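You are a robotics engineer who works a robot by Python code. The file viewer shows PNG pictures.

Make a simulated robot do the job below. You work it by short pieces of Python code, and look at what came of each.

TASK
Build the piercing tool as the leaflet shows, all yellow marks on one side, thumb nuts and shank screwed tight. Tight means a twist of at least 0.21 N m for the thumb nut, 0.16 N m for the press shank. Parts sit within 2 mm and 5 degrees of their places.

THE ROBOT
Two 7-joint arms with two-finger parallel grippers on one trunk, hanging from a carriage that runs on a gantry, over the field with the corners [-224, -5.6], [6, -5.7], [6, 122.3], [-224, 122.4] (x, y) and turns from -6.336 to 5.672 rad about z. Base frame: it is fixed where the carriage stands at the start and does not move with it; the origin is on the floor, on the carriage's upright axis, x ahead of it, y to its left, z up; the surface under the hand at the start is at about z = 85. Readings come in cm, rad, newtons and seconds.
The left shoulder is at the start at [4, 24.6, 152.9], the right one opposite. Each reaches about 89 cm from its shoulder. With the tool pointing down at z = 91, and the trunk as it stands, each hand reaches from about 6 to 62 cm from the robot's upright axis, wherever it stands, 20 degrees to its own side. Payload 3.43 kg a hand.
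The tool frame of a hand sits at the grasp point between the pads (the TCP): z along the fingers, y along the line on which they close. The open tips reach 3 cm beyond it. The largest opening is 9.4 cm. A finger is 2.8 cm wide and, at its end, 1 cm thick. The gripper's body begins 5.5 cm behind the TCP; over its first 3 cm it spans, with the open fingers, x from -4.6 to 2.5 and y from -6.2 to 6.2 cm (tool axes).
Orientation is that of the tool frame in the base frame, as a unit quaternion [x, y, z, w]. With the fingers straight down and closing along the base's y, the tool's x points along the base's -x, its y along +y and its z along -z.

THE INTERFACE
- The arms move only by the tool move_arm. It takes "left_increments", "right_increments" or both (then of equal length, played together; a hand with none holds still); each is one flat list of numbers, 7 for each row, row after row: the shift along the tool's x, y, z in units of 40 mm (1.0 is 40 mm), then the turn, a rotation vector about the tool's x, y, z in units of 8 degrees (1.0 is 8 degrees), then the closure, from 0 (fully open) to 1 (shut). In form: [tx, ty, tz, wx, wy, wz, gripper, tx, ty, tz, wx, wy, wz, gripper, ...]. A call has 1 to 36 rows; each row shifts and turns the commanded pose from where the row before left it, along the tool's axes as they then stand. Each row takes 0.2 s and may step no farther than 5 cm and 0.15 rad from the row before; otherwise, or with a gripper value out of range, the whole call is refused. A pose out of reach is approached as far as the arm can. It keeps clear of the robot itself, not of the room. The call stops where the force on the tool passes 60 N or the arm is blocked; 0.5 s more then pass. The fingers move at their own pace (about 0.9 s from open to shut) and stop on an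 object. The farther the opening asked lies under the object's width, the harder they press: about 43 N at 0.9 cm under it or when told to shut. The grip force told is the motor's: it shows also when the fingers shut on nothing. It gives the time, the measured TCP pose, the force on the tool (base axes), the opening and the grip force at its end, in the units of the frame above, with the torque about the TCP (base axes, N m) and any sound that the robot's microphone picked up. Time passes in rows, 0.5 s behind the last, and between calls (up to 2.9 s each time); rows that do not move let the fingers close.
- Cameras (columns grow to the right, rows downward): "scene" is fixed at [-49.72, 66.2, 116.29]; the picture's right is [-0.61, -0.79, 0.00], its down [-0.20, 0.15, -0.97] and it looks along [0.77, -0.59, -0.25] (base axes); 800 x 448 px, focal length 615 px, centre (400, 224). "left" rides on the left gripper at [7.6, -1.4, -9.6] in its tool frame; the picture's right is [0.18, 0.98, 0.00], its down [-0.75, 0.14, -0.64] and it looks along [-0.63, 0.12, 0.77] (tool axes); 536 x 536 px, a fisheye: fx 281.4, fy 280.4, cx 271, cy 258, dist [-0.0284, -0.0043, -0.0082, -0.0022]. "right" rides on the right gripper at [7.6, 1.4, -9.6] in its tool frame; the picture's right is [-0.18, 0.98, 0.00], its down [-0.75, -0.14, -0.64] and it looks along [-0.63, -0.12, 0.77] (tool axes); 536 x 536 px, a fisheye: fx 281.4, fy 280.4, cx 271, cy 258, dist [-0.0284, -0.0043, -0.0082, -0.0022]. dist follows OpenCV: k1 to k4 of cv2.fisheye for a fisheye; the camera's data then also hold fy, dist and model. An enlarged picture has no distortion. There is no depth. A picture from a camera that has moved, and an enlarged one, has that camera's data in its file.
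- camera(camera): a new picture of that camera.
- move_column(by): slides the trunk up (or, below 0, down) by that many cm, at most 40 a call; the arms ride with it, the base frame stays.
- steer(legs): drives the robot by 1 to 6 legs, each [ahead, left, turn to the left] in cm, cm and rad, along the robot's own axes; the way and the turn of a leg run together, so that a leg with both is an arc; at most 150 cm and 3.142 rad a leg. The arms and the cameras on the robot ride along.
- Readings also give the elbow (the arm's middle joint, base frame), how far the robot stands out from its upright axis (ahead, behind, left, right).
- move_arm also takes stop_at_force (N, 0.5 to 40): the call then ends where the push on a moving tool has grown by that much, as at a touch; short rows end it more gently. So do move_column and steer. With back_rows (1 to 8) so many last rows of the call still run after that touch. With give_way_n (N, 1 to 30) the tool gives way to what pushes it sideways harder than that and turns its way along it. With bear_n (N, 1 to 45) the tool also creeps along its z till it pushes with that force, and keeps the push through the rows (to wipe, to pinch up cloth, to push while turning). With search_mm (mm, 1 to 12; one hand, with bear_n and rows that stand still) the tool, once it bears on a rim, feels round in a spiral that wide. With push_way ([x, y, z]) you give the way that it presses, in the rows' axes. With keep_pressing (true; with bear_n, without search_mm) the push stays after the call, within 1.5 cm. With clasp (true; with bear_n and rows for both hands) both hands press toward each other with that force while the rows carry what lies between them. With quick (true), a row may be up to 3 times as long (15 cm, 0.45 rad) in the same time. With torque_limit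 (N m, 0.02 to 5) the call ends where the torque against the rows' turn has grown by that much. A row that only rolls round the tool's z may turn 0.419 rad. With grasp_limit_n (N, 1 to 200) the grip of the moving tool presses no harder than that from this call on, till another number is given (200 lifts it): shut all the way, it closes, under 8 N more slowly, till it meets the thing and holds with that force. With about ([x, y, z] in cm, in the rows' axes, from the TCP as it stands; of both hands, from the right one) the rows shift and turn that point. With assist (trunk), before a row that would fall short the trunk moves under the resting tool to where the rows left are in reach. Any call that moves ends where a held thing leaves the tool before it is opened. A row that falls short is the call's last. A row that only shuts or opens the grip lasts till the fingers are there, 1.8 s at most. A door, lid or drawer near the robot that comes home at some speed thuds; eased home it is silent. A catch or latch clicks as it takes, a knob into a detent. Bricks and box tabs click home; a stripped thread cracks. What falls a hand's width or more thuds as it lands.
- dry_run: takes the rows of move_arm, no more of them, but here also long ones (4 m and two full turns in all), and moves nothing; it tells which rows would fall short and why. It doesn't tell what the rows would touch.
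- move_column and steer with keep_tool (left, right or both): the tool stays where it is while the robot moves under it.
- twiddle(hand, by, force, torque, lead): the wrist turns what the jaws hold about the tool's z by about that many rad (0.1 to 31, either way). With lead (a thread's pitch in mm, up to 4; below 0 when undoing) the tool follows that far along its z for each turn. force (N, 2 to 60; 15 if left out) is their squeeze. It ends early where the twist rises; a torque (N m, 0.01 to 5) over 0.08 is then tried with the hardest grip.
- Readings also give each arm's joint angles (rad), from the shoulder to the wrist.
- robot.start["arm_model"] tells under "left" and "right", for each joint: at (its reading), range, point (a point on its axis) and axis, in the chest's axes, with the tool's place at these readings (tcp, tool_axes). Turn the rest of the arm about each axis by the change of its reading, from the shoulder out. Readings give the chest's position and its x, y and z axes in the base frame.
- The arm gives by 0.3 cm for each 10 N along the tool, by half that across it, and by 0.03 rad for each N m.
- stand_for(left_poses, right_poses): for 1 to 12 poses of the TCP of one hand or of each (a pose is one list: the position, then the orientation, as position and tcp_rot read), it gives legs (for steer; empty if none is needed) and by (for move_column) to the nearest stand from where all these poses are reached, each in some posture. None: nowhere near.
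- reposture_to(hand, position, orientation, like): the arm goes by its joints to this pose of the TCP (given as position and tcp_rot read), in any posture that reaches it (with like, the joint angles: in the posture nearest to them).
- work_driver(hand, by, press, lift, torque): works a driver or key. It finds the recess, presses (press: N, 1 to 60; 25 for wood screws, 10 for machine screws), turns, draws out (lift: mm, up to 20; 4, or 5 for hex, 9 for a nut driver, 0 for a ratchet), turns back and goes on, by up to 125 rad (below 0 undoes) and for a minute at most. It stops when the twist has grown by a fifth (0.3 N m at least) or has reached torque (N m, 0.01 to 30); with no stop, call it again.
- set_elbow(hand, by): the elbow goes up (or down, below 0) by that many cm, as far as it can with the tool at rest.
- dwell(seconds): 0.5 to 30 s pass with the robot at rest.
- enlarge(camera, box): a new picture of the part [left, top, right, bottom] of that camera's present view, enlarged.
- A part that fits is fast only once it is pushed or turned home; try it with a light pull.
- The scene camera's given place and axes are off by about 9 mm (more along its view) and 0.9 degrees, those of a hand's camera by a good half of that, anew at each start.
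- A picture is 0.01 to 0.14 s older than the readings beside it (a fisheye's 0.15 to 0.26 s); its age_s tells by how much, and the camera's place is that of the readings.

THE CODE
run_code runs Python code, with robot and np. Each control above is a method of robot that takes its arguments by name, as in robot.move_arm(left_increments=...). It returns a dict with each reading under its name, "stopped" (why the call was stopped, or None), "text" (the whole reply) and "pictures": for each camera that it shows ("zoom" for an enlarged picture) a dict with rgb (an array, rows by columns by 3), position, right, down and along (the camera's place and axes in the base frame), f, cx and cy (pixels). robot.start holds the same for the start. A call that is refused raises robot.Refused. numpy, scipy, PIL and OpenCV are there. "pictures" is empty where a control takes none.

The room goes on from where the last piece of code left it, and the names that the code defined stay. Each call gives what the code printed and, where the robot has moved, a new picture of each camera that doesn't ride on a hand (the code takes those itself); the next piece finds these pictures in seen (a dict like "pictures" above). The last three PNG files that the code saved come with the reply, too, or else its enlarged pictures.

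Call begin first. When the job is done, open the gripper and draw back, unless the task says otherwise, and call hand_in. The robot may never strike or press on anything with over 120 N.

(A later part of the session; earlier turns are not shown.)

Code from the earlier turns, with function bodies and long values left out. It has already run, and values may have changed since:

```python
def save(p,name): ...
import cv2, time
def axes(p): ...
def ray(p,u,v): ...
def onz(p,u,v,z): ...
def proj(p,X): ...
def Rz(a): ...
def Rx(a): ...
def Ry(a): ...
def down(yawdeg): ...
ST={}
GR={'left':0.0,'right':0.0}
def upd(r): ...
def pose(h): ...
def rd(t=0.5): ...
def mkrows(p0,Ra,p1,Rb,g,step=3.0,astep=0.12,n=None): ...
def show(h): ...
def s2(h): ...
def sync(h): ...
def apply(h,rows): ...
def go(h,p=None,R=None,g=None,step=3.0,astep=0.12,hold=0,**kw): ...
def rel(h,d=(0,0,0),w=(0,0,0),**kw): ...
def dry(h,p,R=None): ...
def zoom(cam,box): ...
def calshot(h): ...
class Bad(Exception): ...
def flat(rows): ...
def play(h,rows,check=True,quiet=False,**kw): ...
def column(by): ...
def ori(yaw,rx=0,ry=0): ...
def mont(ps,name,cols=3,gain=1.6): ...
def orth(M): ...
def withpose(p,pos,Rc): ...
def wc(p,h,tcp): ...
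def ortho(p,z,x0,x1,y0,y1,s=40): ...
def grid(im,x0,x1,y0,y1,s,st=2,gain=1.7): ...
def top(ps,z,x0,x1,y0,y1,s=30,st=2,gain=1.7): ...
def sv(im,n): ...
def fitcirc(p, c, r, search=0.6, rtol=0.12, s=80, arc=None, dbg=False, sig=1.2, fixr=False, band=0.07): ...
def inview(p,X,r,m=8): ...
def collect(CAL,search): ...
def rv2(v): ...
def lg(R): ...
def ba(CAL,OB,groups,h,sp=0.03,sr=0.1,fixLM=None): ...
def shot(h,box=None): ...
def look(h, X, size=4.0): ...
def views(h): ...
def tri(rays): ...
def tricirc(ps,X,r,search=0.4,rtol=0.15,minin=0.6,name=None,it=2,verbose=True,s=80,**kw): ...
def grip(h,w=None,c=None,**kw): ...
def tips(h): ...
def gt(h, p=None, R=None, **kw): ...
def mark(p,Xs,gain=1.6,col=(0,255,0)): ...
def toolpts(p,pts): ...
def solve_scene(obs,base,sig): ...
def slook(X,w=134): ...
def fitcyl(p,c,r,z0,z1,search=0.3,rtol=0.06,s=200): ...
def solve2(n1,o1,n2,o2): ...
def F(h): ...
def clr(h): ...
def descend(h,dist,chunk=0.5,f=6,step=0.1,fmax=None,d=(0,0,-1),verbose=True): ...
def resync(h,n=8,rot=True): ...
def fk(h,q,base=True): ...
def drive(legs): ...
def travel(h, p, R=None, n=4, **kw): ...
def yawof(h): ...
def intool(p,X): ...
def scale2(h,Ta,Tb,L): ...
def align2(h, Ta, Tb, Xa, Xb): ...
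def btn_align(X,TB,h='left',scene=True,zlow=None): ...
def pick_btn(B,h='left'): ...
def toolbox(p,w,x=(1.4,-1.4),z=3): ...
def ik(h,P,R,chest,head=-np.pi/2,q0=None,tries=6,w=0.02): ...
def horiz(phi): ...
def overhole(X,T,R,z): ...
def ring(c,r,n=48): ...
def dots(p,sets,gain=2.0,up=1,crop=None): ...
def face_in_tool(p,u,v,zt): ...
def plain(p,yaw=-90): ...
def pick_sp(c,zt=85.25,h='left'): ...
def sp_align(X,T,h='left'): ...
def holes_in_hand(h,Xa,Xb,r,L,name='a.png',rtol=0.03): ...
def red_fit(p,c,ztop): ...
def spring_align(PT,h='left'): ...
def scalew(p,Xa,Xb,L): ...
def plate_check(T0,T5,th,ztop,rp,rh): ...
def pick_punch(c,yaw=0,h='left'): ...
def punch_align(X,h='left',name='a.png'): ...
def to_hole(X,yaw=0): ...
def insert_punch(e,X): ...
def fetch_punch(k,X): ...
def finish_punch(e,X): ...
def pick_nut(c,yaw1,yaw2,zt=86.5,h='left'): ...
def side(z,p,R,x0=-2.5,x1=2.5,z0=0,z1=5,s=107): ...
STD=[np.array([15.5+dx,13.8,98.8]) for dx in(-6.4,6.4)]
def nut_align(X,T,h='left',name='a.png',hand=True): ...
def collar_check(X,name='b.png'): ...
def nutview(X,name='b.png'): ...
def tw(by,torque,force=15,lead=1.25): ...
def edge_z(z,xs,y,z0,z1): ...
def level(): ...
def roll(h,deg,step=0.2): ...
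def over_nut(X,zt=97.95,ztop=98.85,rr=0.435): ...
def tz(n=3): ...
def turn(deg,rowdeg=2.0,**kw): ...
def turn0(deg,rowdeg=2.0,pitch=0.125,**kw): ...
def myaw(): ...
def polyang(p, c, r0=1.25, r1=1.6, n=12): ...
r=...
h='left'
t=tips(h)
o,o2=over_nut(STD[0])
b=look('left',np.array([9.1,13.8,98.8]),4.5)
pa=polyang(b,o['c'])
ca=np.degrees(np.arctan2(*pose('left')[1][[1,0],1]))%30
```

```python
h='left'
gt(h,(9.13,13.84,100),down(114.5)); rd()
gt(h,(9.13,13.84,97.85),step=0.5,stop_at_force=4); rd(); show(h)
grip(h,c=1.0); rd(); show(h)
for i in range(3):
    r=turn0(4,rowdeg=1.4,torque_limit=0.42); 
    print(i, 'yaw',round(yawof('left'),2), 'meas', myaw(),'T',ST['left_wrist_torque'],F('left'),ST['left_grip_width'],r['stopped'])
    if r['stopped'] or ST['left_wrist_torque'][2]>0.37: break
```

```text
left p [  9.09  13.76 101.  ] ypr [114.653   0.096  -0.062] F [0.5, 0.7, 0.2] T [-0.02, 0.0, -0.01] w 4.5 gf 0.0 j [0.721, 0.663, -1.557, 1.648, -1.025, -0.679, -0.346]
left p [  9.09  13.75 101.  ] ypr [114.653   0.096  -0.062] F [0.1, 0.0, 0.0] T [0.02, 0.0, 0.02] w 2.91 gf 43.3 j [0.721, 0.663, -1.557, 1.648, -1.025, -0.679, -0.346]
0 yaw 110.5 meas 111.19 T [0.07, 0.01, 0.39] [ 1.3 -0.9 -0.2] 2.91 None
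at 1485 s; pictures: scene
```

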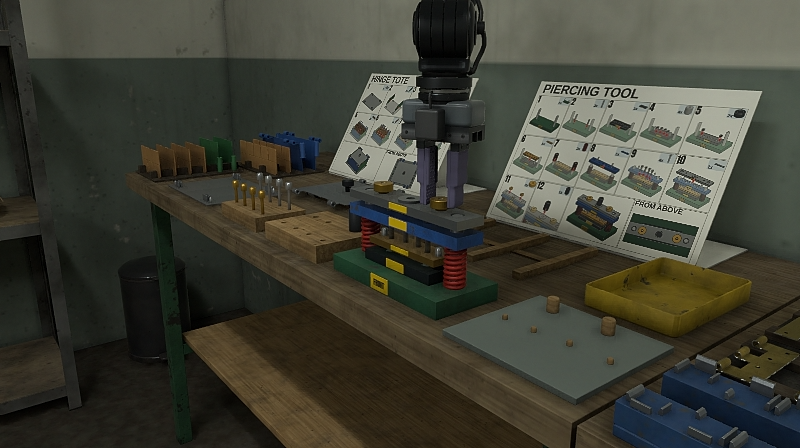

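```python
h='left'
grip(h,4.5); t=tips(h); gt(h,(t[0],t[1],103),step=1.5,stop_at_force=5); level()
travel(h,(27,11.5,103),down(180),n=6); resync(h,6); rd(); show(h)
S=np.array([34.5,10.3,91.2])
b=look(h,S,6); o=fitcirc(b,S,1.25,search=0.6,rtol=0.1,s=60); print(o)
z=slook(S-[0,0,1.5])
mont([dots(b,[ring(o['c'],o['r'])],2.0),dots(z,[ring(o['c'],o['r'])],2.0,up=2,crop=(S-[0,0,1.5],268))],'a.png',cols=2,gain=1)
```

```text
top plate edge z left 97.220 right 97.340 | holder left 95.135 right 95.215
resync [ 0.024 -0.012  0.108] [0.057 0.128 0.136] 6
left p [ 27.04  11.51 106.08] ypr [-180.      -0.115   -0.115] F [0.3, 0.7, -0.5] T [-0.01, -0.02, 0.03] w 4.5 gf 0.1 j [0.616, 1.084, -1.286, 1.738, -1.025, -0.48, 0.463]
{'c': array([34.565, 10.247, 91.2  ]), 'r': np.float64(1.3332807013870611), 'inl': np.float64(0.6805555555555556), 'score': np.float64(0.7277549406587157)}
at 1494 s; pictures: scene, a.png
```

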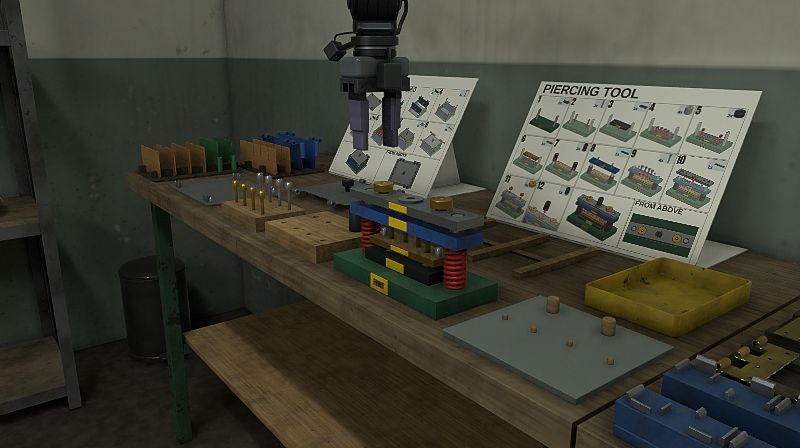

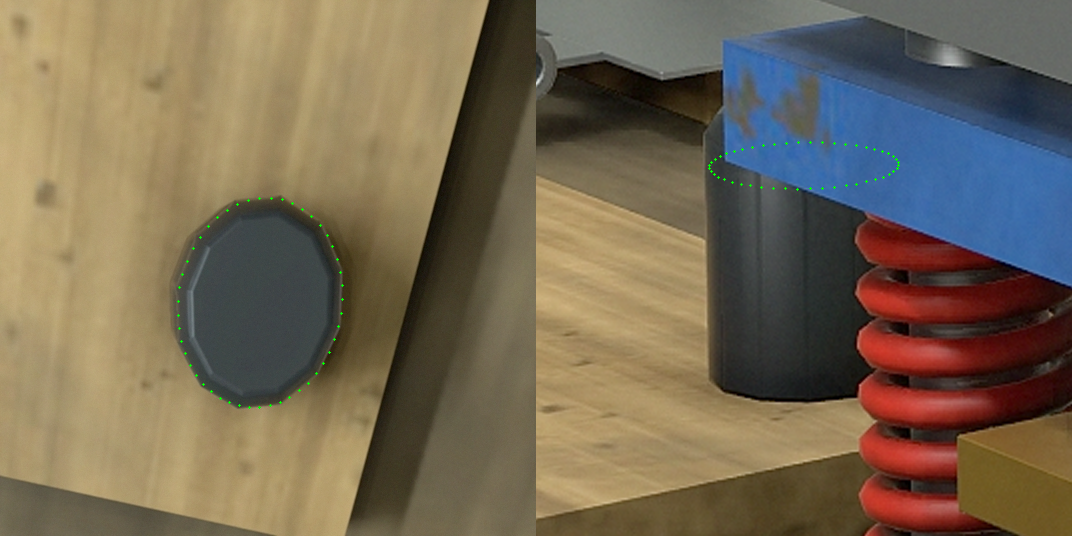

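```python
b1=b
o1=fitcirc(b1,np.array([34.55,10.25,92.0]),1.05,search=0.3,rtol=0.12,s=80); print(o1)
travel(h,(34.55,10.25,103),down(180),n=3); travel(h,(34.55,10.25,95),n=4,stop_at_force=5); resync(h,6); rd(); show(h)
b2=look(h,np.array([34.55,10.25,90.5]),7)
for zt in (91.6,91.8,92.0,92.2):
    print(zt,fitcirc(b1,np.array([34.55,10.25,zt]),1.05,search=0.3,rtol=0.12,s=80),fitcirc(b2,np.array([34.55,10.25,zt]),1.05,search=0.4,rtol=0.12,s=80))
mont([dots(b1,[ring(o1['c'],o1['r'])],2.0),dots(b2,[ring(o1['c'],o1['r']),ring([o1['c'][0],o1['c'][1],88],1.3)],2.0)],'a.png',cols=2,gain=1)
```

```text
{'c': array([34.592, 10.181, 92.   ]), 'r': np.float64(1.1732064626982601), 'inl': np.float64(0.5), 'score': np.float64(0.5578776152078277)}
resync [ 0.073  0.001 -0.083] [ 0.073  0.241 -0.046] 6
left p [34.6  10.16 97.87] ypr [180.     -0.229   0.   ] F [-0.3, -0.1, -0.6] T [0.02, 0.02, 0.0] w 4.5 gf 0.1 j [0.576, 1.014, -1.356, 1.351, -0.803, -0.307, 0.162]
91.6 {'c': array([34.554, 10.158, 91.6  ]), 'r': np.float64(1.1904194073093046), 'inl': np.float64(0.4861111111111111), 'score': np.float64(0.5013277210270151)} {'c': array([34.295, 10.291, 91.6  ]), 'r': np.float64(1.165280465956047), 'inl': np.float64(0.4444444444444444), 'score': np.float64(0.6189028953786829)}
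91.8 {'c': array([34.588, 10.166, 91.8  ]), 'r': np.float64(1.1839433641263315), 'inl': np.float64(0.5555555555555556), 'score': np.float64(0.5578748016471455)} {'c': array([34.392, 10.305, 91.8  ]), 'r': np.float64(1.1491360918385576), 'inl': np.float64(0.4861111111111111), 'score': np.float64(0.6364043865623195)}
92.0 {'c': array([34.592, 10.181, 92.   ]), 'r': np.float64(1.1732064626982601), 'inl': np.float64(0.5), 'score': np.float64(0.5578776152078277)} {'c': array([34.498, 10.315, 92.   ]), 'r': np.float64(1.1331273124555077), 'inl': np.float64(0.4861111111111111), 'score': np.float64(0.6341032333668974)}
92.2 {'c': array([34.587, 10.205, 92.2  ]), 'r': np.float64(1.161086424830063), 'inl': np.float64(0.5416666666666666), 'score': np.float64(0.5801019507292743)} {'c': array([34.601, 10.325, 92.2  ]), 'r': np.float64(1.1191148597143028), 'inl': np.float64(0.5), 'score': np.float64(0.6480296914717274)}
at 1501 s; pictures: scene, a.png
```

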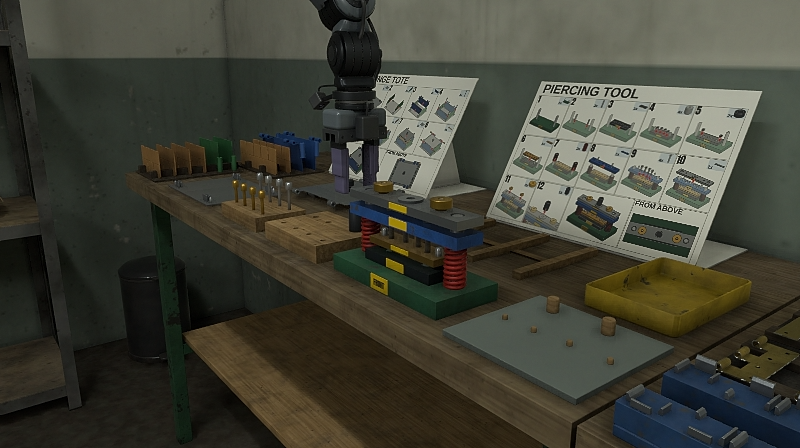

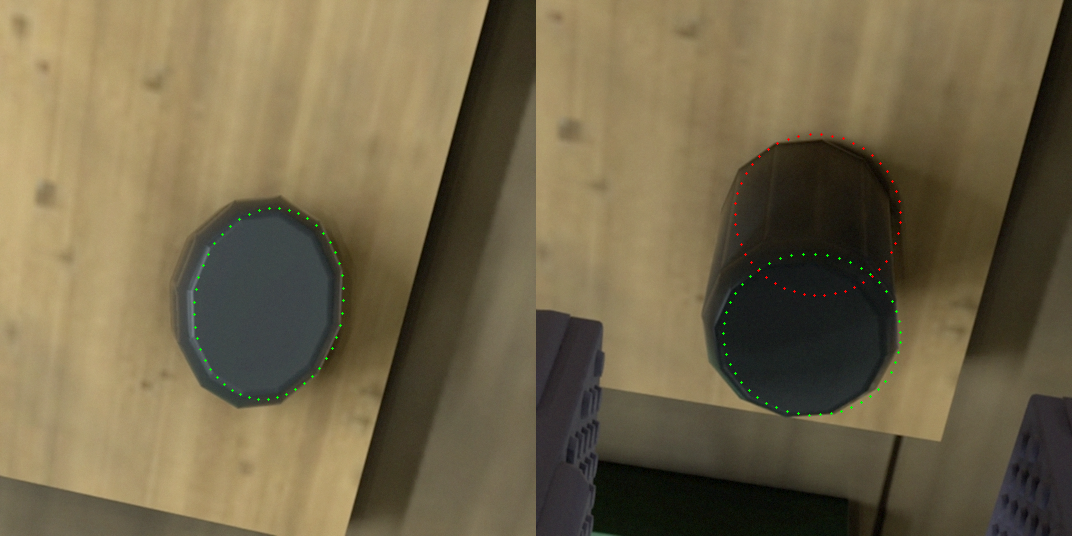

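```python
for (u,v) in [(237,201),(281,196),(240,407),(280,402),(172,285),(174,340),(343,313)]: print(onz(b1,u,v,91.6))
def fitpoly(p,c,af0,af1,search=0.2,n=12):
    img=np.asarray(p['rgb']).astype(np.float32); g=cv2.GaussianBlur(img,(0,0),1.0)
    gx=cv2.Sobel(g,cv2.CV_32F,1,0); gy=cv2.Sobel(g,cv2.CV_32F,0,1); G=np.sqrt((gx**2+gy**2).sum(2)); G=np.minimum(G,np.percentile(G,98))
    th=np.arange(0,360,3.0); best=[]
    for a in np.arange(0,360/n,2.0):
        d=(th-a+180/n)%(360/n)-180/n
        U=np.stack([np.cos(np.radians(th)),np.sin(np.radians(th)),0*th],-1)/np.cos(np.radians(d))[:,None]
        for af in np.arange(af0,af1,0.015):
            dx,dy=np.meshgrid(np.arange(-search,search+1e-6,0.02),np.arange(-search,search+1e-6,0.02))
            C=np.stack([c[0]+dx.ravel(),c[1]+dy.ravel(),np.full(dx.size,c[2])],-1)
            uv=proj(p,C[:,None,:]+af*U[None]).astype(np.float32)
            s=cv2.remap(G,uv[...,0],uv[...,1],cv2.INTER_LINEAR).mean(1); k=s.argmax(); best.append((float(s[k]),float(a),float(af),C[k].round(3)))
    best.sort(key=lambda x:-x[0]); return best[0]
def polypts(c,a,af,n=12):
    th=np.arange(0,360,5.0); d=(th-a+180/n)%(360/n)-180/n
    return np.asarray(c)+af*np.stack([np.cos(np.radians(th)),np.sin(np.radians(th)),0*th],-1)/np.cos(np.radians(d))[:,None]
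f1=fitpoly(b1,[34.55,10.3,91.6],1.22,1.42); print(f1)
f2=fitpoly(b1,[34.55,10.3,92.0],0.95,1.15); print(f2)
f3=fitpoly(b2,[34.55,10.3,92.0],0.95,1.15,search=0.3); print(f3)
mont([dots(b1,[polypts(f1[3],f1[1],f1[2]),polypts(f2[3],f2[1],f2[2])],2.5),dots(b2,[polypts(f1[3],f1[1],f1[2]),polypts(f3[3],f3[1],f3[2]),polypts([f1[3][0],f1[3][1],88],f1[1],f1[2])],2.5)],'a.png',cols=2,gain=1)
```

```text
[35.733 10.95  91.6  ]
[35.913 10.303 91.6  ]
[33.239 10.261 91.6  ]
[33.429  9.622 91.6  ]
[34.575 11.716 91.6  ]
[33.904 11.537 91.6  ]
[34.743  8.944 91.6  ]
(39.04490661621094, 16.0, 1.2949999999999995, array([34.57, 10.28, 91.6 ]))
(27.69692039489746, 14.0, 1.145, array([34.57, 10.18, 92.  ]))
(31.487913131713867, 14.0, 1.1300000000000001, array([34.49, 10.32, 92.  ]))
at 1501 s; pictures: a.png
```

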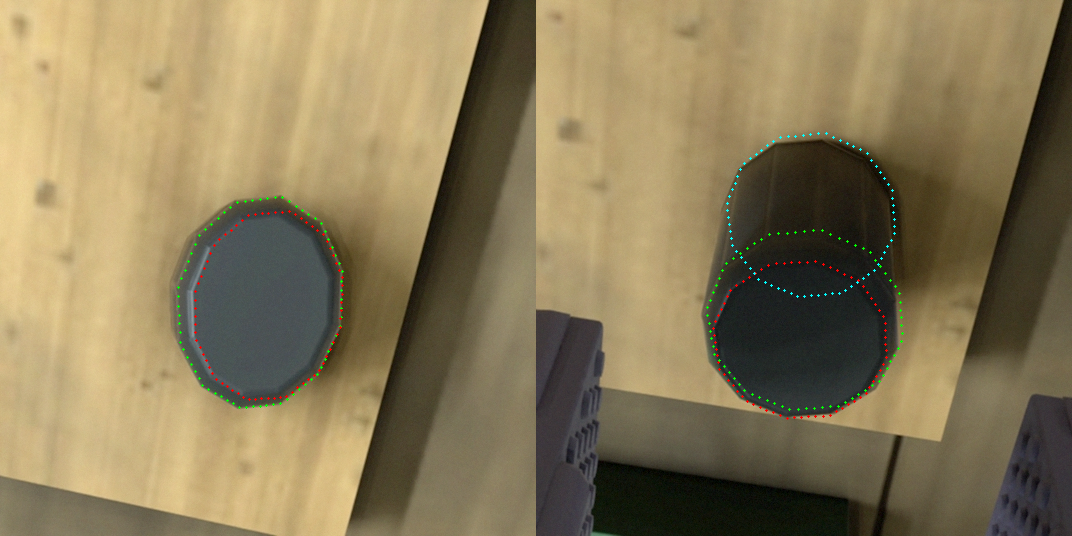

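```python
h='left'
gt(h,(34.55,10.32,93.5),down(165)); rd()
gt(h,(34.55,10.32,89.5),step=0.5,stop_at_force=4); rd(); show(h)
b3=look(h,np.array([34.55,10.32,90.5]),7)
grip(h,c=1.0,grasp_limit_n=15); rd(); show(h)
grip(h,c=1.0,grasp_limit_n=200); rd(); show(h)
b4=look(h,np.array([34.55,10.32,90.5]),7)
mont([dots(b3,[polypts([34.55,10.32,92],15,1.13)],2.5),dots(b4,[polypts([34.55,10.32,92],15,1.13)],2.5)],'a.png',cols=2,gain=1)
```

```text
left p [34.68 10.2  92.65] ypr [165.182   0.128   0.099] F [0.2, 0.2, 0.1] T [-0.03, -0.02, 0.0] w 4.5 gf 0.1 j [0.569, 0.885, -1.435, 1.134, -0.695, -0.246, -0.157]
left p [34.7  10.22 92.65] ypr [165.182   0.128   0.099] F [-0.1, 0.0, 0.6] T [-0.04, 0.02, -0.02] w 2.61 gf 12.2 j [0.569, 0.885, -1.435, 1.134, -0.695, -0.246, -0.157]
left p [34.7  10.22 92.65] ypr [165.182   0.128   0.099] F [-0.6, 0.1, 0.0] T [-0.01, -0.04, -0.04] w 2.58 gf 41.5 j [0.569, 0.885, -1.435, 1.134, -0.693, -0.246, -0.157]
at 1509 s; pictures: scene, a.png
```

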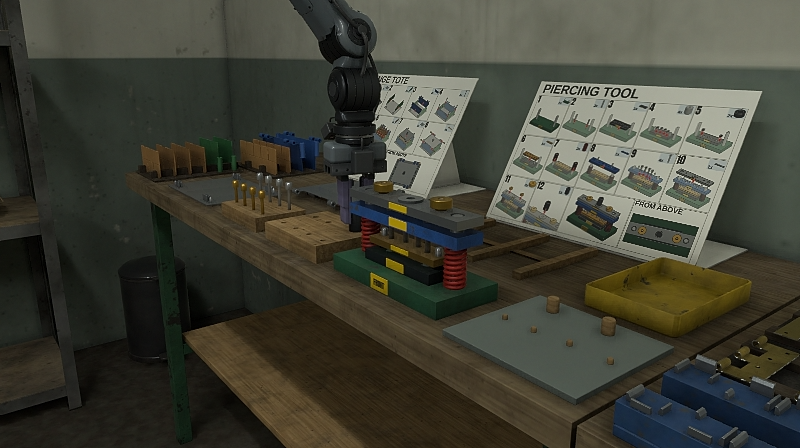

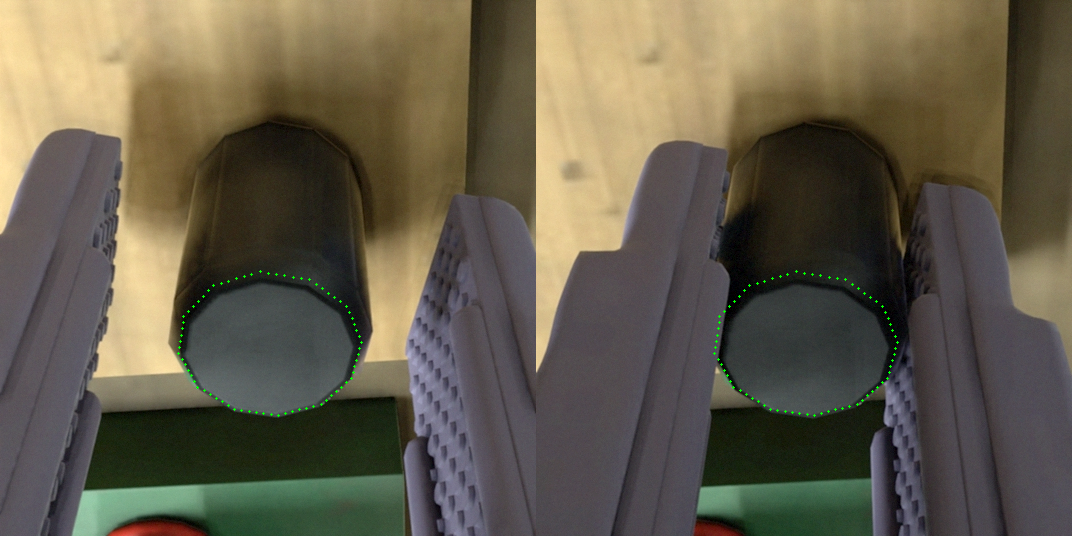

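```python
h='left'
r=rel(h,(0,0,3),step=0.3,stop_at_force=8); show(h)
if not r['stopped']:
    gt(h,(34.55,10.32,106),step=1.5); rd(); show(h)
    z=slook(tips(h)+[0,0,-0.5]); sv(dots(z,[],2.0),'a.png')
```

```text
left p [34.49 10.36 95.71] ypr [165.295   0.114  -0.015] F [-0.9, 0.3, -1.6] T [-0.01, 0.0, 0.0] w 2.58 gf 40.7 j [0.583, 0.963, -1.412, 1.271, -0.747, -0.288, -0.112]
left p [ 34.56  10.22 109.1 ] ypr [165.295   0.015   0.114] F [-0.1, 0.1, -1.7] T [-0.01, 0.0, 0.0] w 2.58 gf 40.7 j [0.709, 1.227, -1.332, 1.705, -1.012, -0.335, 0.101]
at 1514 s; pictures: scene, a.png
```

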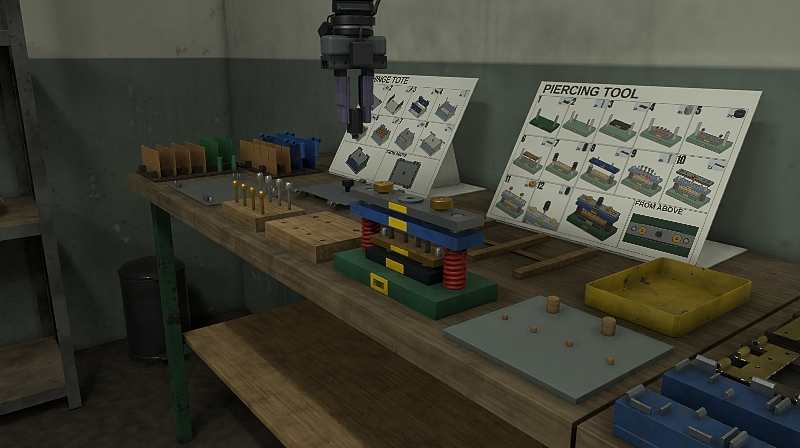

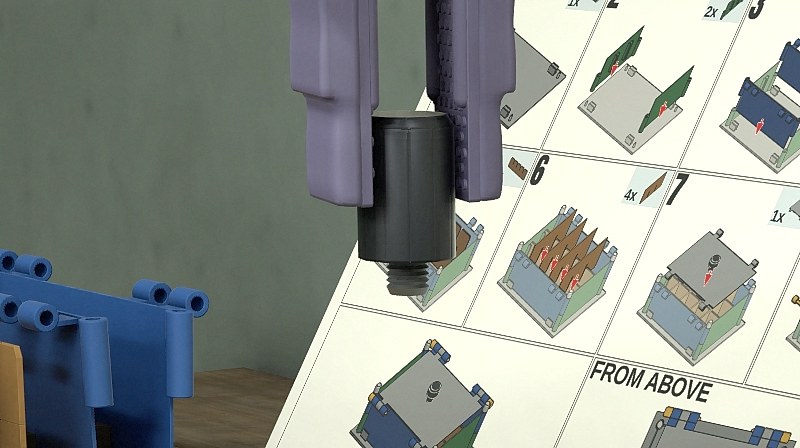

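```python
h='left'
travel(h,(15.53,13.82,106),down(141.2),n=5); resync(h,5); gt(h,(15.53,13.82,103.5)); rd()
VS={}
for y in (141.2,231.2,51.2):
    roll(h,y-yawof(h) if abs(y-yawof(h))<=181 else (y-yawof(h)+180)%360-180) if y!=51.2 else roll(h,-180)
    rd(); show(h); VS[y]=(slook([15.53,13.82,101.2]),pose(h))
def sidew(z,c,x0=-2.5,x1=2.5,z0=97,z1=105,s=80):
    o=np.array(z['position']); d=np.array([c[0]-o[0],c[1]-o[1],0]); d/=np.linalg.norm(d); e=np.array([d[1],-d[0],0])
    xs=np.arange(x0,x1,1/s); zs=np.arange(z1,z0,-1/s); X,Z=np.meshgrid(xs,zs)
    P=np.array([c[0],c[1],0])+X[...,None]*e+Z[...,None]*np.array([0,0,1.]); uv=proj(z,P).astype(np.float32)
    return cv2.remap(np.asarray(z['rgb']),uv[...,0],uv[...,1],cv2.INTER_CUBIC),e
ims=[]
for y in VS:
    im,e=sidew(VS[y][0],(15.53,13.82)); ims.append(grid(im,-2.5,2.5,97,105,80,1,1.8))
print(e); mont(ims,'a.png',cols=3,gain=1)
```

```text
resync [-0.09   0.008  0.08 ] [ 0.022 -0.472  0.017] 5
left p [ 15.49  13.92 106.42] ypr [141.101   0.324  -0.114] F [-0.1, 0.2, -1.2] T [-0.01, 0.01, 0.0] w 2.58 gf 41.6 j [0.716, 0.878, -1.44, 1.845, -1.136, -0.646, 0.117]
left p [ 15.59  13.75 106.4 ] ypr [-128.816    0.215    0.611] F [-0.1, 0.1, -2.4] T [0.0, 0.0, 0.01] w 2.58 gf 40.8 j [0.55, 0.855, -1.208, 1.838, -1.239, -0.714, 1.642]
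left p [ 15.54  13.78 106.39] ypr [51.336 -0.054 -0.153] F [0.0, 0.5, -1.2] T [-0.01, -0.03, 0.03] w 2.58 gf 40.8 j [0.888, 0.876, -1.667, 1.866, -1.051, -0.583, -1.381]
[-0.62  -0.785  0.   ]
at 1527 s; pictures: scene, a.png
```

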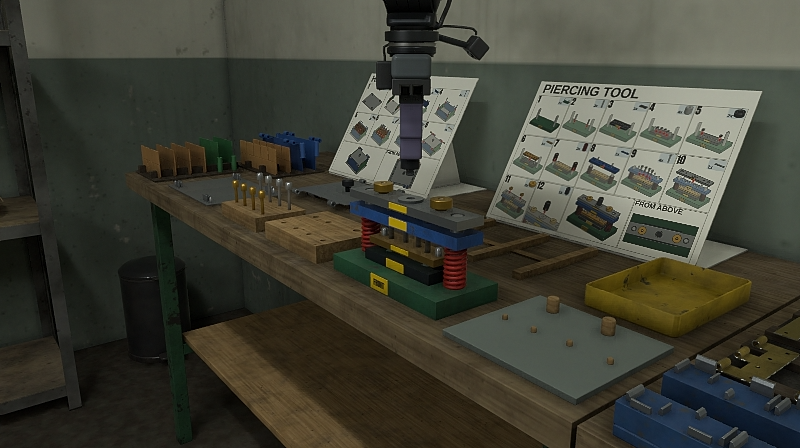

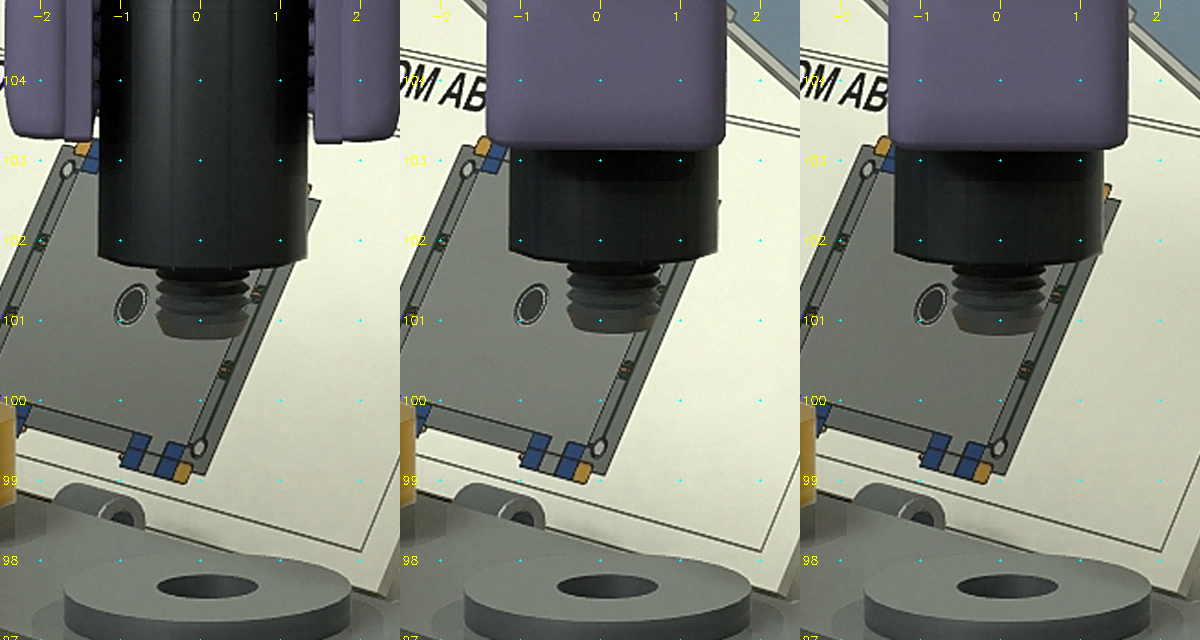

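```python
h='left'
res=[]
for y in (51.2,141.2,231.2):
    if y!=51.2: roll(h,90)
    rd(); c=np.array([15.53,13.82,97.78]); b=look(h,c,5.5)
    o=fitcirc(b,c,0.63,search=0.35,rtol=0.08,s=100); o2=fitcirc(b,c,1.8,search=0.35,rtol=0.04,s=60)
    p,R=pose(h); print(y,o,o2,'tcp',p,'hole - axis',(o['c']-(p+R[:,2]*(p[2]-97.78)))[:2])
    res.append(dots(b,[ring(o['c'],o['r']),ring(o2['c'],o2['r'])],1.6))
mont(res,'a.png',cols=3,gain=1)
```

```text
51.2 {'c': array([15.559, 13.861, 97.78 ]), 'r': np.float64(0.6306751057192218), 'inl': np.float64(0.7916666666666666), 'score': np.float64(1.2971974743129426)} {'c': array([15.557, 13.858, 97.78 ]), 'r': np.float64(1.7958839857525364), 'inl': np.float64(0.5694444444444444), 'score': np.float64(0.5614778295462727)} tcp [ 15.55  13.77 106.39] hole - axis [-0.014  0.099]
141.2 {'c': array([15.481, 13.783, 97.78 ]), 'r': np.float64(0.6319640792764967), 'inl': np.float64(0.8055555555555556), 'score': np.float64(1.1075943112713655)} {'c': array([15.483, 13.779, 97.78 ]), 'r': np.float64(1.7964506193564056), 'inl': np.float64(0.6111111111111112), 'score': np.float64(0.7354500640859656)} tcp [ 15.42  13.88 106.35] hole - axis [ 0.007 -0.096]
231.2 {'c': array([15.46 , 13.768, 97.78 ]), 'r': np.float64(0.636234609605098), 'inl': np.float64(0.75), 'score': np.float64(0.7711215688993582)} {'c': array([15.464, 13.774, 97.78 ]), 'r': np.float64(1.8033866616566852), 'inl': np.float64(0.7361111111111112), 'score': np.float64(0.6533244523937798)} tcp [ 15.48  13.82 106.44] hole - axis [-0.075 -0.097]
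at 1533 s; pictures: scene, a.png
```

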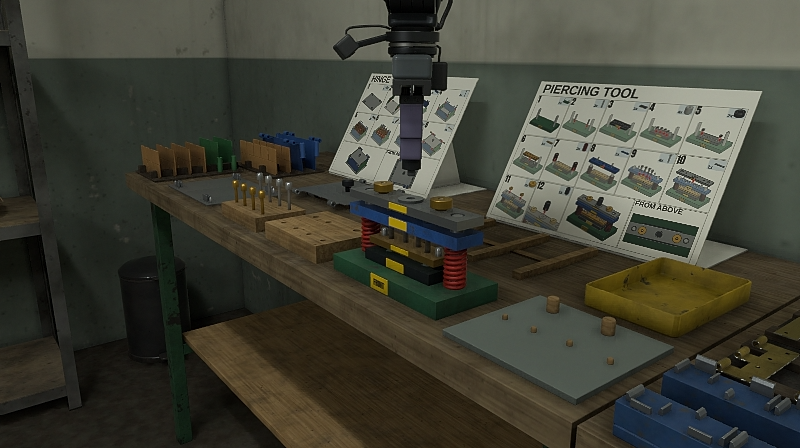

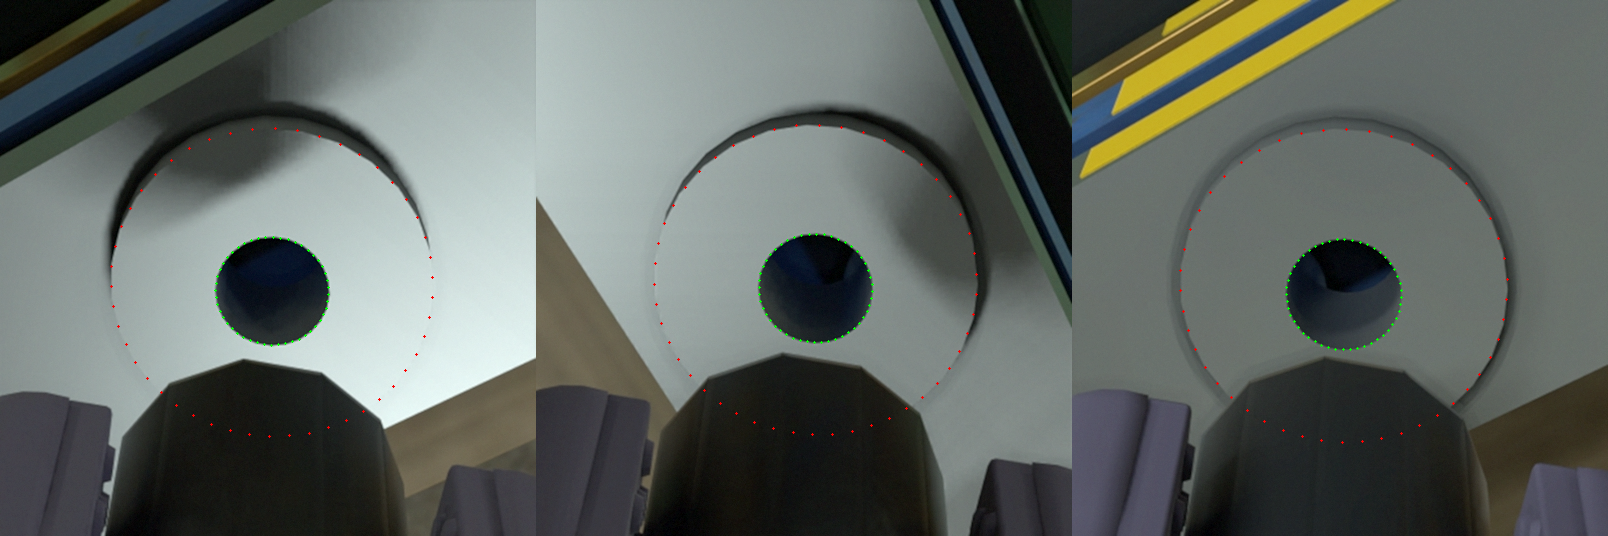

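```python
h='left'
AX=np.array([15.53,13.82]); OFF=0.1
def shpose(y,z):
    R=down(y); return np.array([AX[0]+OFF*R[0,0],AX[1]+OFF*R[1,0],z]),R
roll(h,50)
p,R=shpose(281.2,100.8); gt(h,p,R,step=0.7,stop_at_force=4); rd(); show(h)
z=slook([15.53,13.82,99]); im,e=sidew(z,(15.53,13.82),z0=96.5,z1=102.5); im0=grid(im,-2.5,2.5,96.5,102.5,80,1,1.8)
F0=F(h); print(F0)
r=descend(h,1.0,chunk=0.2,f=3,step=0.07)
z=slook([15.53,13.82,99]); im,e=sidew(z,(15.53,13.82),z0=96.5,z1=102.5); im1=grid(im,-2.5,2.5,96.5,102.5,80,1,1.8)
mont([im0,im1],'a.png',cols=2,gain=1); show(h)
```

```text
left p [ 15.46  13.93 103.73] ypr [-78.877   0.073   0.089] F [0.2, 0.5, -0.9] T [-0.03, 0.01, 0.02] w 2.58 gf 41.2 j [0.431, 0.813, -1.103, 1.749, -1.173, -0.756, 2.365]
[ 0.2  0.5 -0.9]
  tips [ 15.511  13.918 100.6  ] meas [ 15.494  13.915 100.46 ] F [ 0.1  0.1 -1.4] T [-0.03, -0.01, -0.01] 
  tips [ 15.511  13.918 100.4  ] meas [ 15.504  13.965 100.32 ] F [ 0.  -0.7 -1.7] T [0.05, -0.01, 0.0] 
  tips [ 15.511  13.918 100.2  ] meas [ 15.394  13.935 100.12 ] F [-0.5  0.6 -2.2] T [0.01, -0.01, 0.02] 
  tips [15.511 13.918 99.84 ] meas [15.581 13.812 99.84 ] F [ 0.4  1.  -0.9] T [-0.1, -0.02, 0.01] stopped in row 4 (left hand): the force on the tool changed by as much
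left p [ 15.58  13.82 102.84] ypr [-78.877  -0.161  -0.016] F [0.4, 1.0, -0.9] T [-0.1, -0.02, 0.01] w 2.58 gf 40.8 j [0.422, 0.81, -1.11, 1.731, -1.14, -0.759, 2.335]
at 1541 s; pictures: scene, a.png
```

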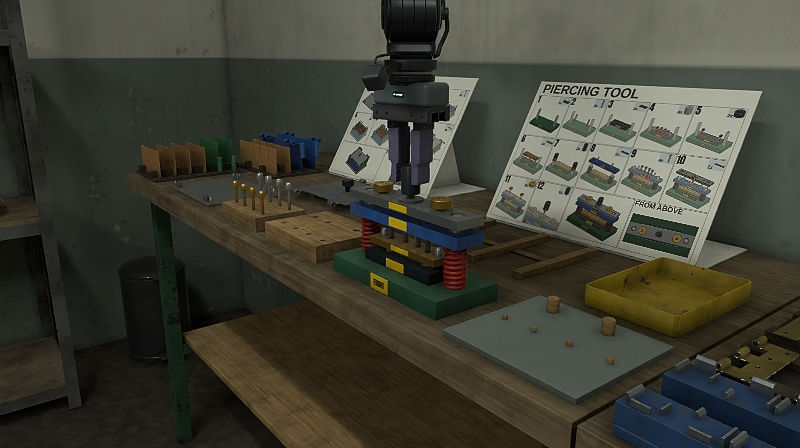

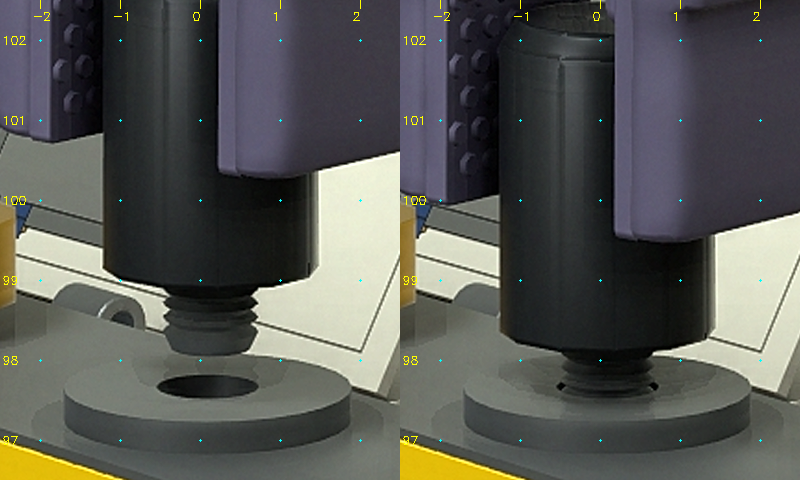

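```python
h='left'
def screw(deg,rowdeg=6,bear=4,**kw):
    n=int(np.ceil(abs(deg)/rowdeg)); rows=[[0,0,0,0,0,deg/n/8,GR[h]]]*n
    r=upd(robot.move_arm(left_increments=flat(rows),about=[-OFF,0,0],bear_n=bear,**kw)); sync(h); clr(h)
    print('yaw',myaw(),'tips',tips(h).round(2),'F',F(h),'T',ST['left_wrist_torque'],'w',ST['left_grip_width'],'j7',ST['left_joint angles'][6],r['stopped'],[l for l in r['text'].split('\n') if not l.startswith(('left','right','chest','stands','trunk','robot','t:'))])
    return r
for i in range(5):
    r=screw(60,torque_limit=0.12)
    if r['stopped']: break
z=slook([15.53,13.82,99]); im,e=sidew(z,(15.53,13.82),z0=96.5,z1=102.5); im2=grid(im,-2.5,2.5,96.5,102.5,80,1,1.8)
mont([im1,im2],'a.png',cols=2,gain=1); show(h)
```

```text
yaw -139.14 tips [15.6  13.93 99.87] F [-0.5  2.1  2.3] T [-0.24, -0.22, 0.01] w 2.58 j7 1.347 None []
yaw 161.11 tips [15.64 13.84 99.88] F [-0.2  1.2  3.2] T [-0.26, -0.2, 0.02] w 2.58 j7 0.356 None []
yaw 101.03 tips [15.47 13.67 99.85] F [-0.6  1.2  1.4] T [-0.12, 0.04, 0.05] w 2.58 j7 -0.627 None []
yaw 41.22 tips [15.53 13.82 99.66] F [0.2 1.3 4.9] T [-0.28, -0.02, 0.03] w 2.58 j7 -1.604 None []
yaw -18.76 tips [15.4  13.87 99.74] F [-0.5  1.2  0.3] T [-0.29, -0.03, 0.05] w 2.58 j7 -2.578 None []
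left p [ 15.4   13.87 102.74] ypr [-18.755   0.      0.   ] F [-0.5, 1.2, 0.3] T [-0.29, -0.03, 0.05] w 2.58 gf 40.5 j [1.063, 0.778, -2.009, 1.77, -0.826, -0.496, -2.578]
at 1553 s; pictures: scene, a.png
```

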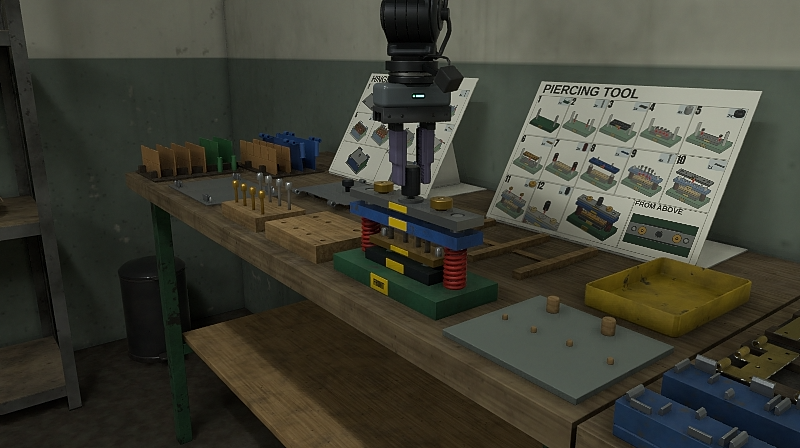

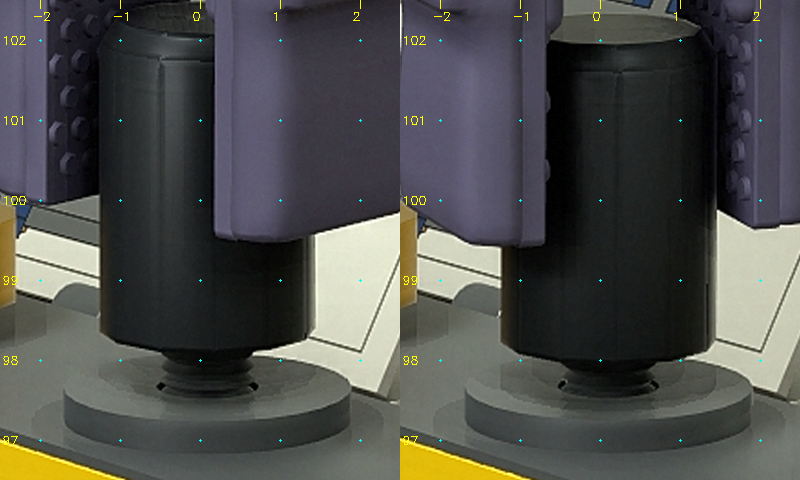

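```python
h='left'
grip(h,4.2); gt(h,(15.52,13.82,99.75),down(-18.8)); roll(h,150); rd(); show(h)
c=np.array([15.52,13.82,102.2]); b=look(h,c,5)
f=fitpoly(b,c,0.98,1.15,search=0.3); print(f)
z=slook([15.53,13.82,99.5]); im,e=sidew(z,(15.53,13.82),z0=96.5,z1=103.2); im2=grid(im,-2.5,2.5,96.5,103.2,80,1,1.8)
mont([dots(b,[polypts(f[3],f[1],f[2])],2),im2],'a.png',cols=2,gain=1)
```

```text
left p [ 15.63  13.81 102.74] ypr [130.97    0.104  -0.048] F [0.0, 0.5, 0.2] T [0.02, -0.02, -0.01] w 4.18 gf 0.0 j [0.689, 0.84, -1.487, 1.74, -1.014, -0.639, -0.161]
(45.65967559814453, 12.0, 1.085, array([ 15.38,  14.  , 102.2 ]))
at 1558 s; pictures: scene, a.png
```

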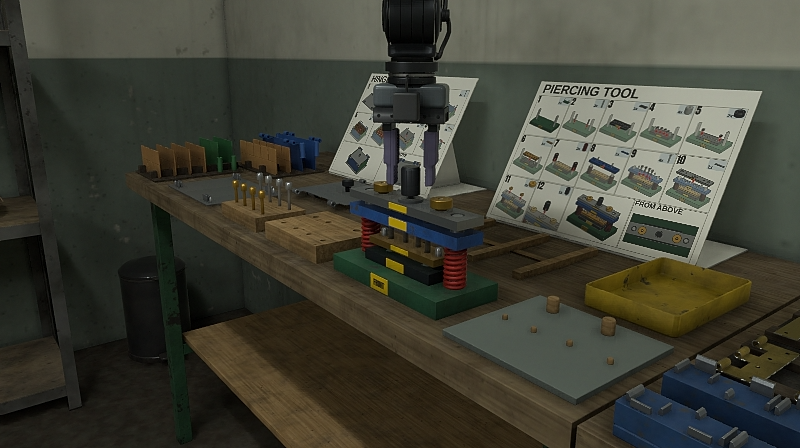

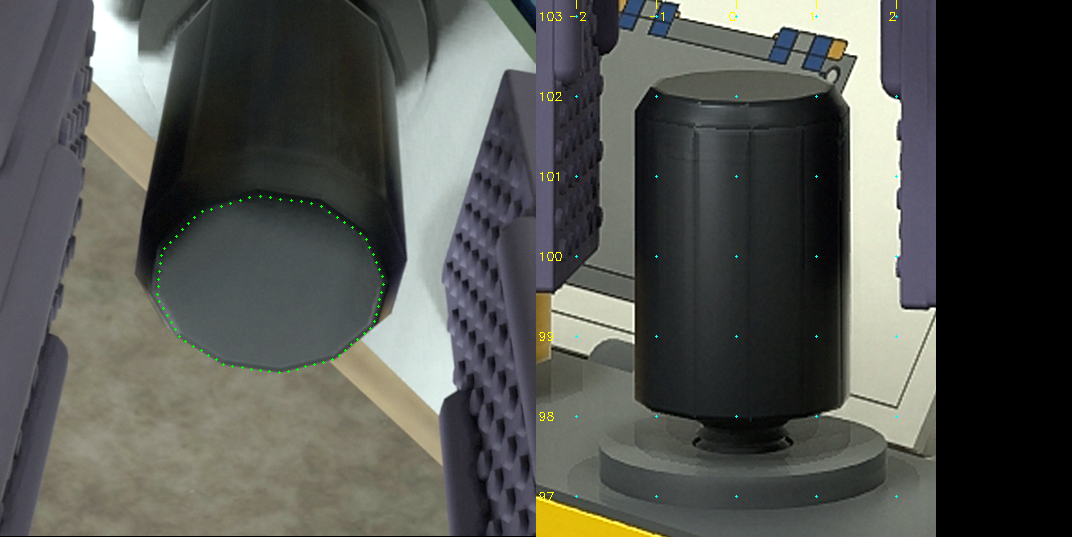

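```python
h='left'
r=tw(12,0.08,force=15,lead=1.75); print(r['stopped']); show(h); print(tips(h))
z=slook([15.53,13.82,99.5]); im,e=sidew(z,(15.53,13.82),z0=96.5,z1=103.2); im3=grid(im,-2.5,2.5,96.5,103.2,80,1,1.8)
mont([im2,im3],'a.png',cols=2,gain=1)
```

```text
['t: 1598.5', 'left_position: [15.55, 13.92, 102.41]', 'left_tcp_rot: [0.145, 0.989, -0.002, 0.006]', 'left_ft_force: [0.5, 0.3, -0.2]', 'left_mean force: [0.07, 0.12, -0.14]', 'left_wrist_torque: [-0.02, 0.0, 0.01]', 'left_grip_width: 4.15', 'left_gripper_force: 0.0', 'left_joint angles: [0.845, 0.824, -1.712, 1.745, -0.935, -0.588, -2.655]', 'left_elbow: [38.9, 22.47, 143.9]', 'fingers rolled: 12.008', 'strokes: 5']
None
left p [ 15.55  13.92 102.41] ypr [-16.681  -0.714  -0.127] F [0.5, 0.3, -0.2] T [-0.02, 0.0, 0.01] w 4.15 gf 0.0 j [0.845, 0.824, -1.712, 1.745, -0.935, -0.588, -2.655]
[15.584 13.903 99.41 ]
at 1599 s; pictures: scene, a.png
```

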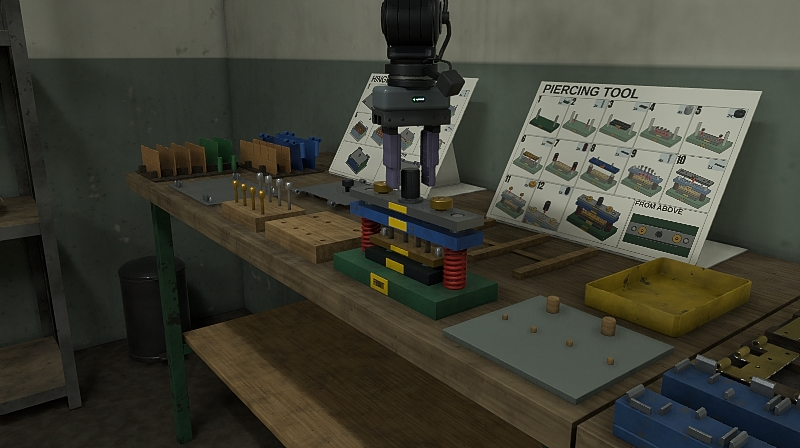

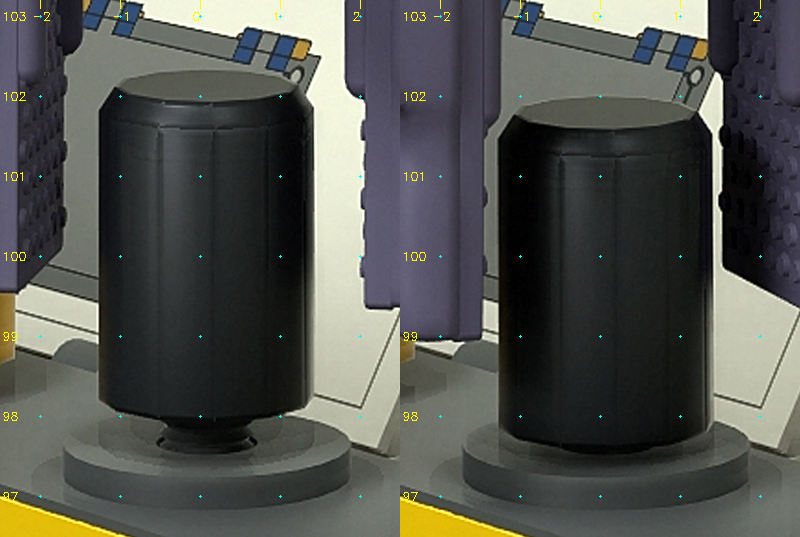

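```python
h='left'
gt(h,(15.52,13.83,99.4),down(-16.7)); roll(h,150); roll(h,150); rd(); show(h)
grip(h,c=1.0,grasp_limit_n=200); rd(); show(h)
for i in range(10):
    r=turn0(30,rowdeg=4,pitch=0.175,torque_limit=0.1)
    print(i, 'yaw',round(yawof('left'),2), 'meas', myaw(),'T',ST['left_wrist_torque'],F('left'),ST['left_grip_width'],'j7',ST['left_joint angles'][6],r['stopped'])
    if r['stopped'] or ST['left_wrist_torque'][2]>0.12: break
z=slook([15.53,13.82,99.5]); im,e=sidew(z,(15.53,13.82),z0=96.5,z1=103.2); im4=grid(im,-2.5,2.5,96.5,103.2,80,1,1.8)
mont([im3,im4],'a.png',cols=2,gain=1)
```

```text
left p [ 15.39  13.79 102.38] ypr [-76.675  -0.052  -0.251] F [-0.8, -0.1, -0.7] T [-0.01, -0.01, -0.03] w 4.15 gf 0.1 j [0.112, 0.646, -0.625, 1.686, -1.274, -0.955, 2.142]
left p [ 15.45  13.89 102.28] ypr [-76.675  -0.071  -0.09 ] F [1.8, 0.4, -0.6] T [0.01, -0.09, -0.04] w 2.58 gf 43.0 j [0.112, 0.646, -0.625, 1.686, -1.274, -0.956, 2.142]
0 yaw -106.7 meas -106.83 T [0.02, -0.02, 0.04] [ 1.  -0.2  1.2] 2.58 j7 1.677 None
1 yaw -136.7 meas -137.04 T [-0.16, -0.26, -0.01] [-1.2  0.6 -0.1] 2.58 j7 1.208 None
2 yaw -166.7 meas -166.79 T [-0.16, -0.21, 0.03] [-0.8  3.   1.1] 2.58 j7 0.735 None
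3 yaw 163.3 meas 163.32 T [-0.19, -0.2, 0.02] [-0.1  1.6 -1.2] 2.58 j7 0.253 None
4 yaw 133.3 meas 133.23 T [-0.24, -0.25, 0.05] [-0.7  2.3 -1.2] 2.58 j7 -0.236 None
5 yaw 103.3 meas 103.23 T [-0.22, -0.2, 0.03] [2.  2.1 0.4] 2.58 j7 -0.717 None
6 yaw 73.3 meas 73.33 T [-0.2, -0.1, 0.01] [2.6 4.4 0.4] 2.58 j7 -1.208 None
7 yaw 43.3 meas 43.54 T [-0.08, 0.0, 0.0] [1.6 2.5 0.3] 2.58 j7 -1.7 None
8 yaw 13.3 meas 13.33 T [-0.08, 0.11, 0.03] [2.8 1.7 0.3] 2.58 j7 -2.19 None
9 yaw -16.7 meas -17.02 T [-0.16, 0.09, -0.03] [ 3.1  1.6 -0.1] 2.58 j7 -2.681 None
at 1626 s; pictures: scene, a.png
```

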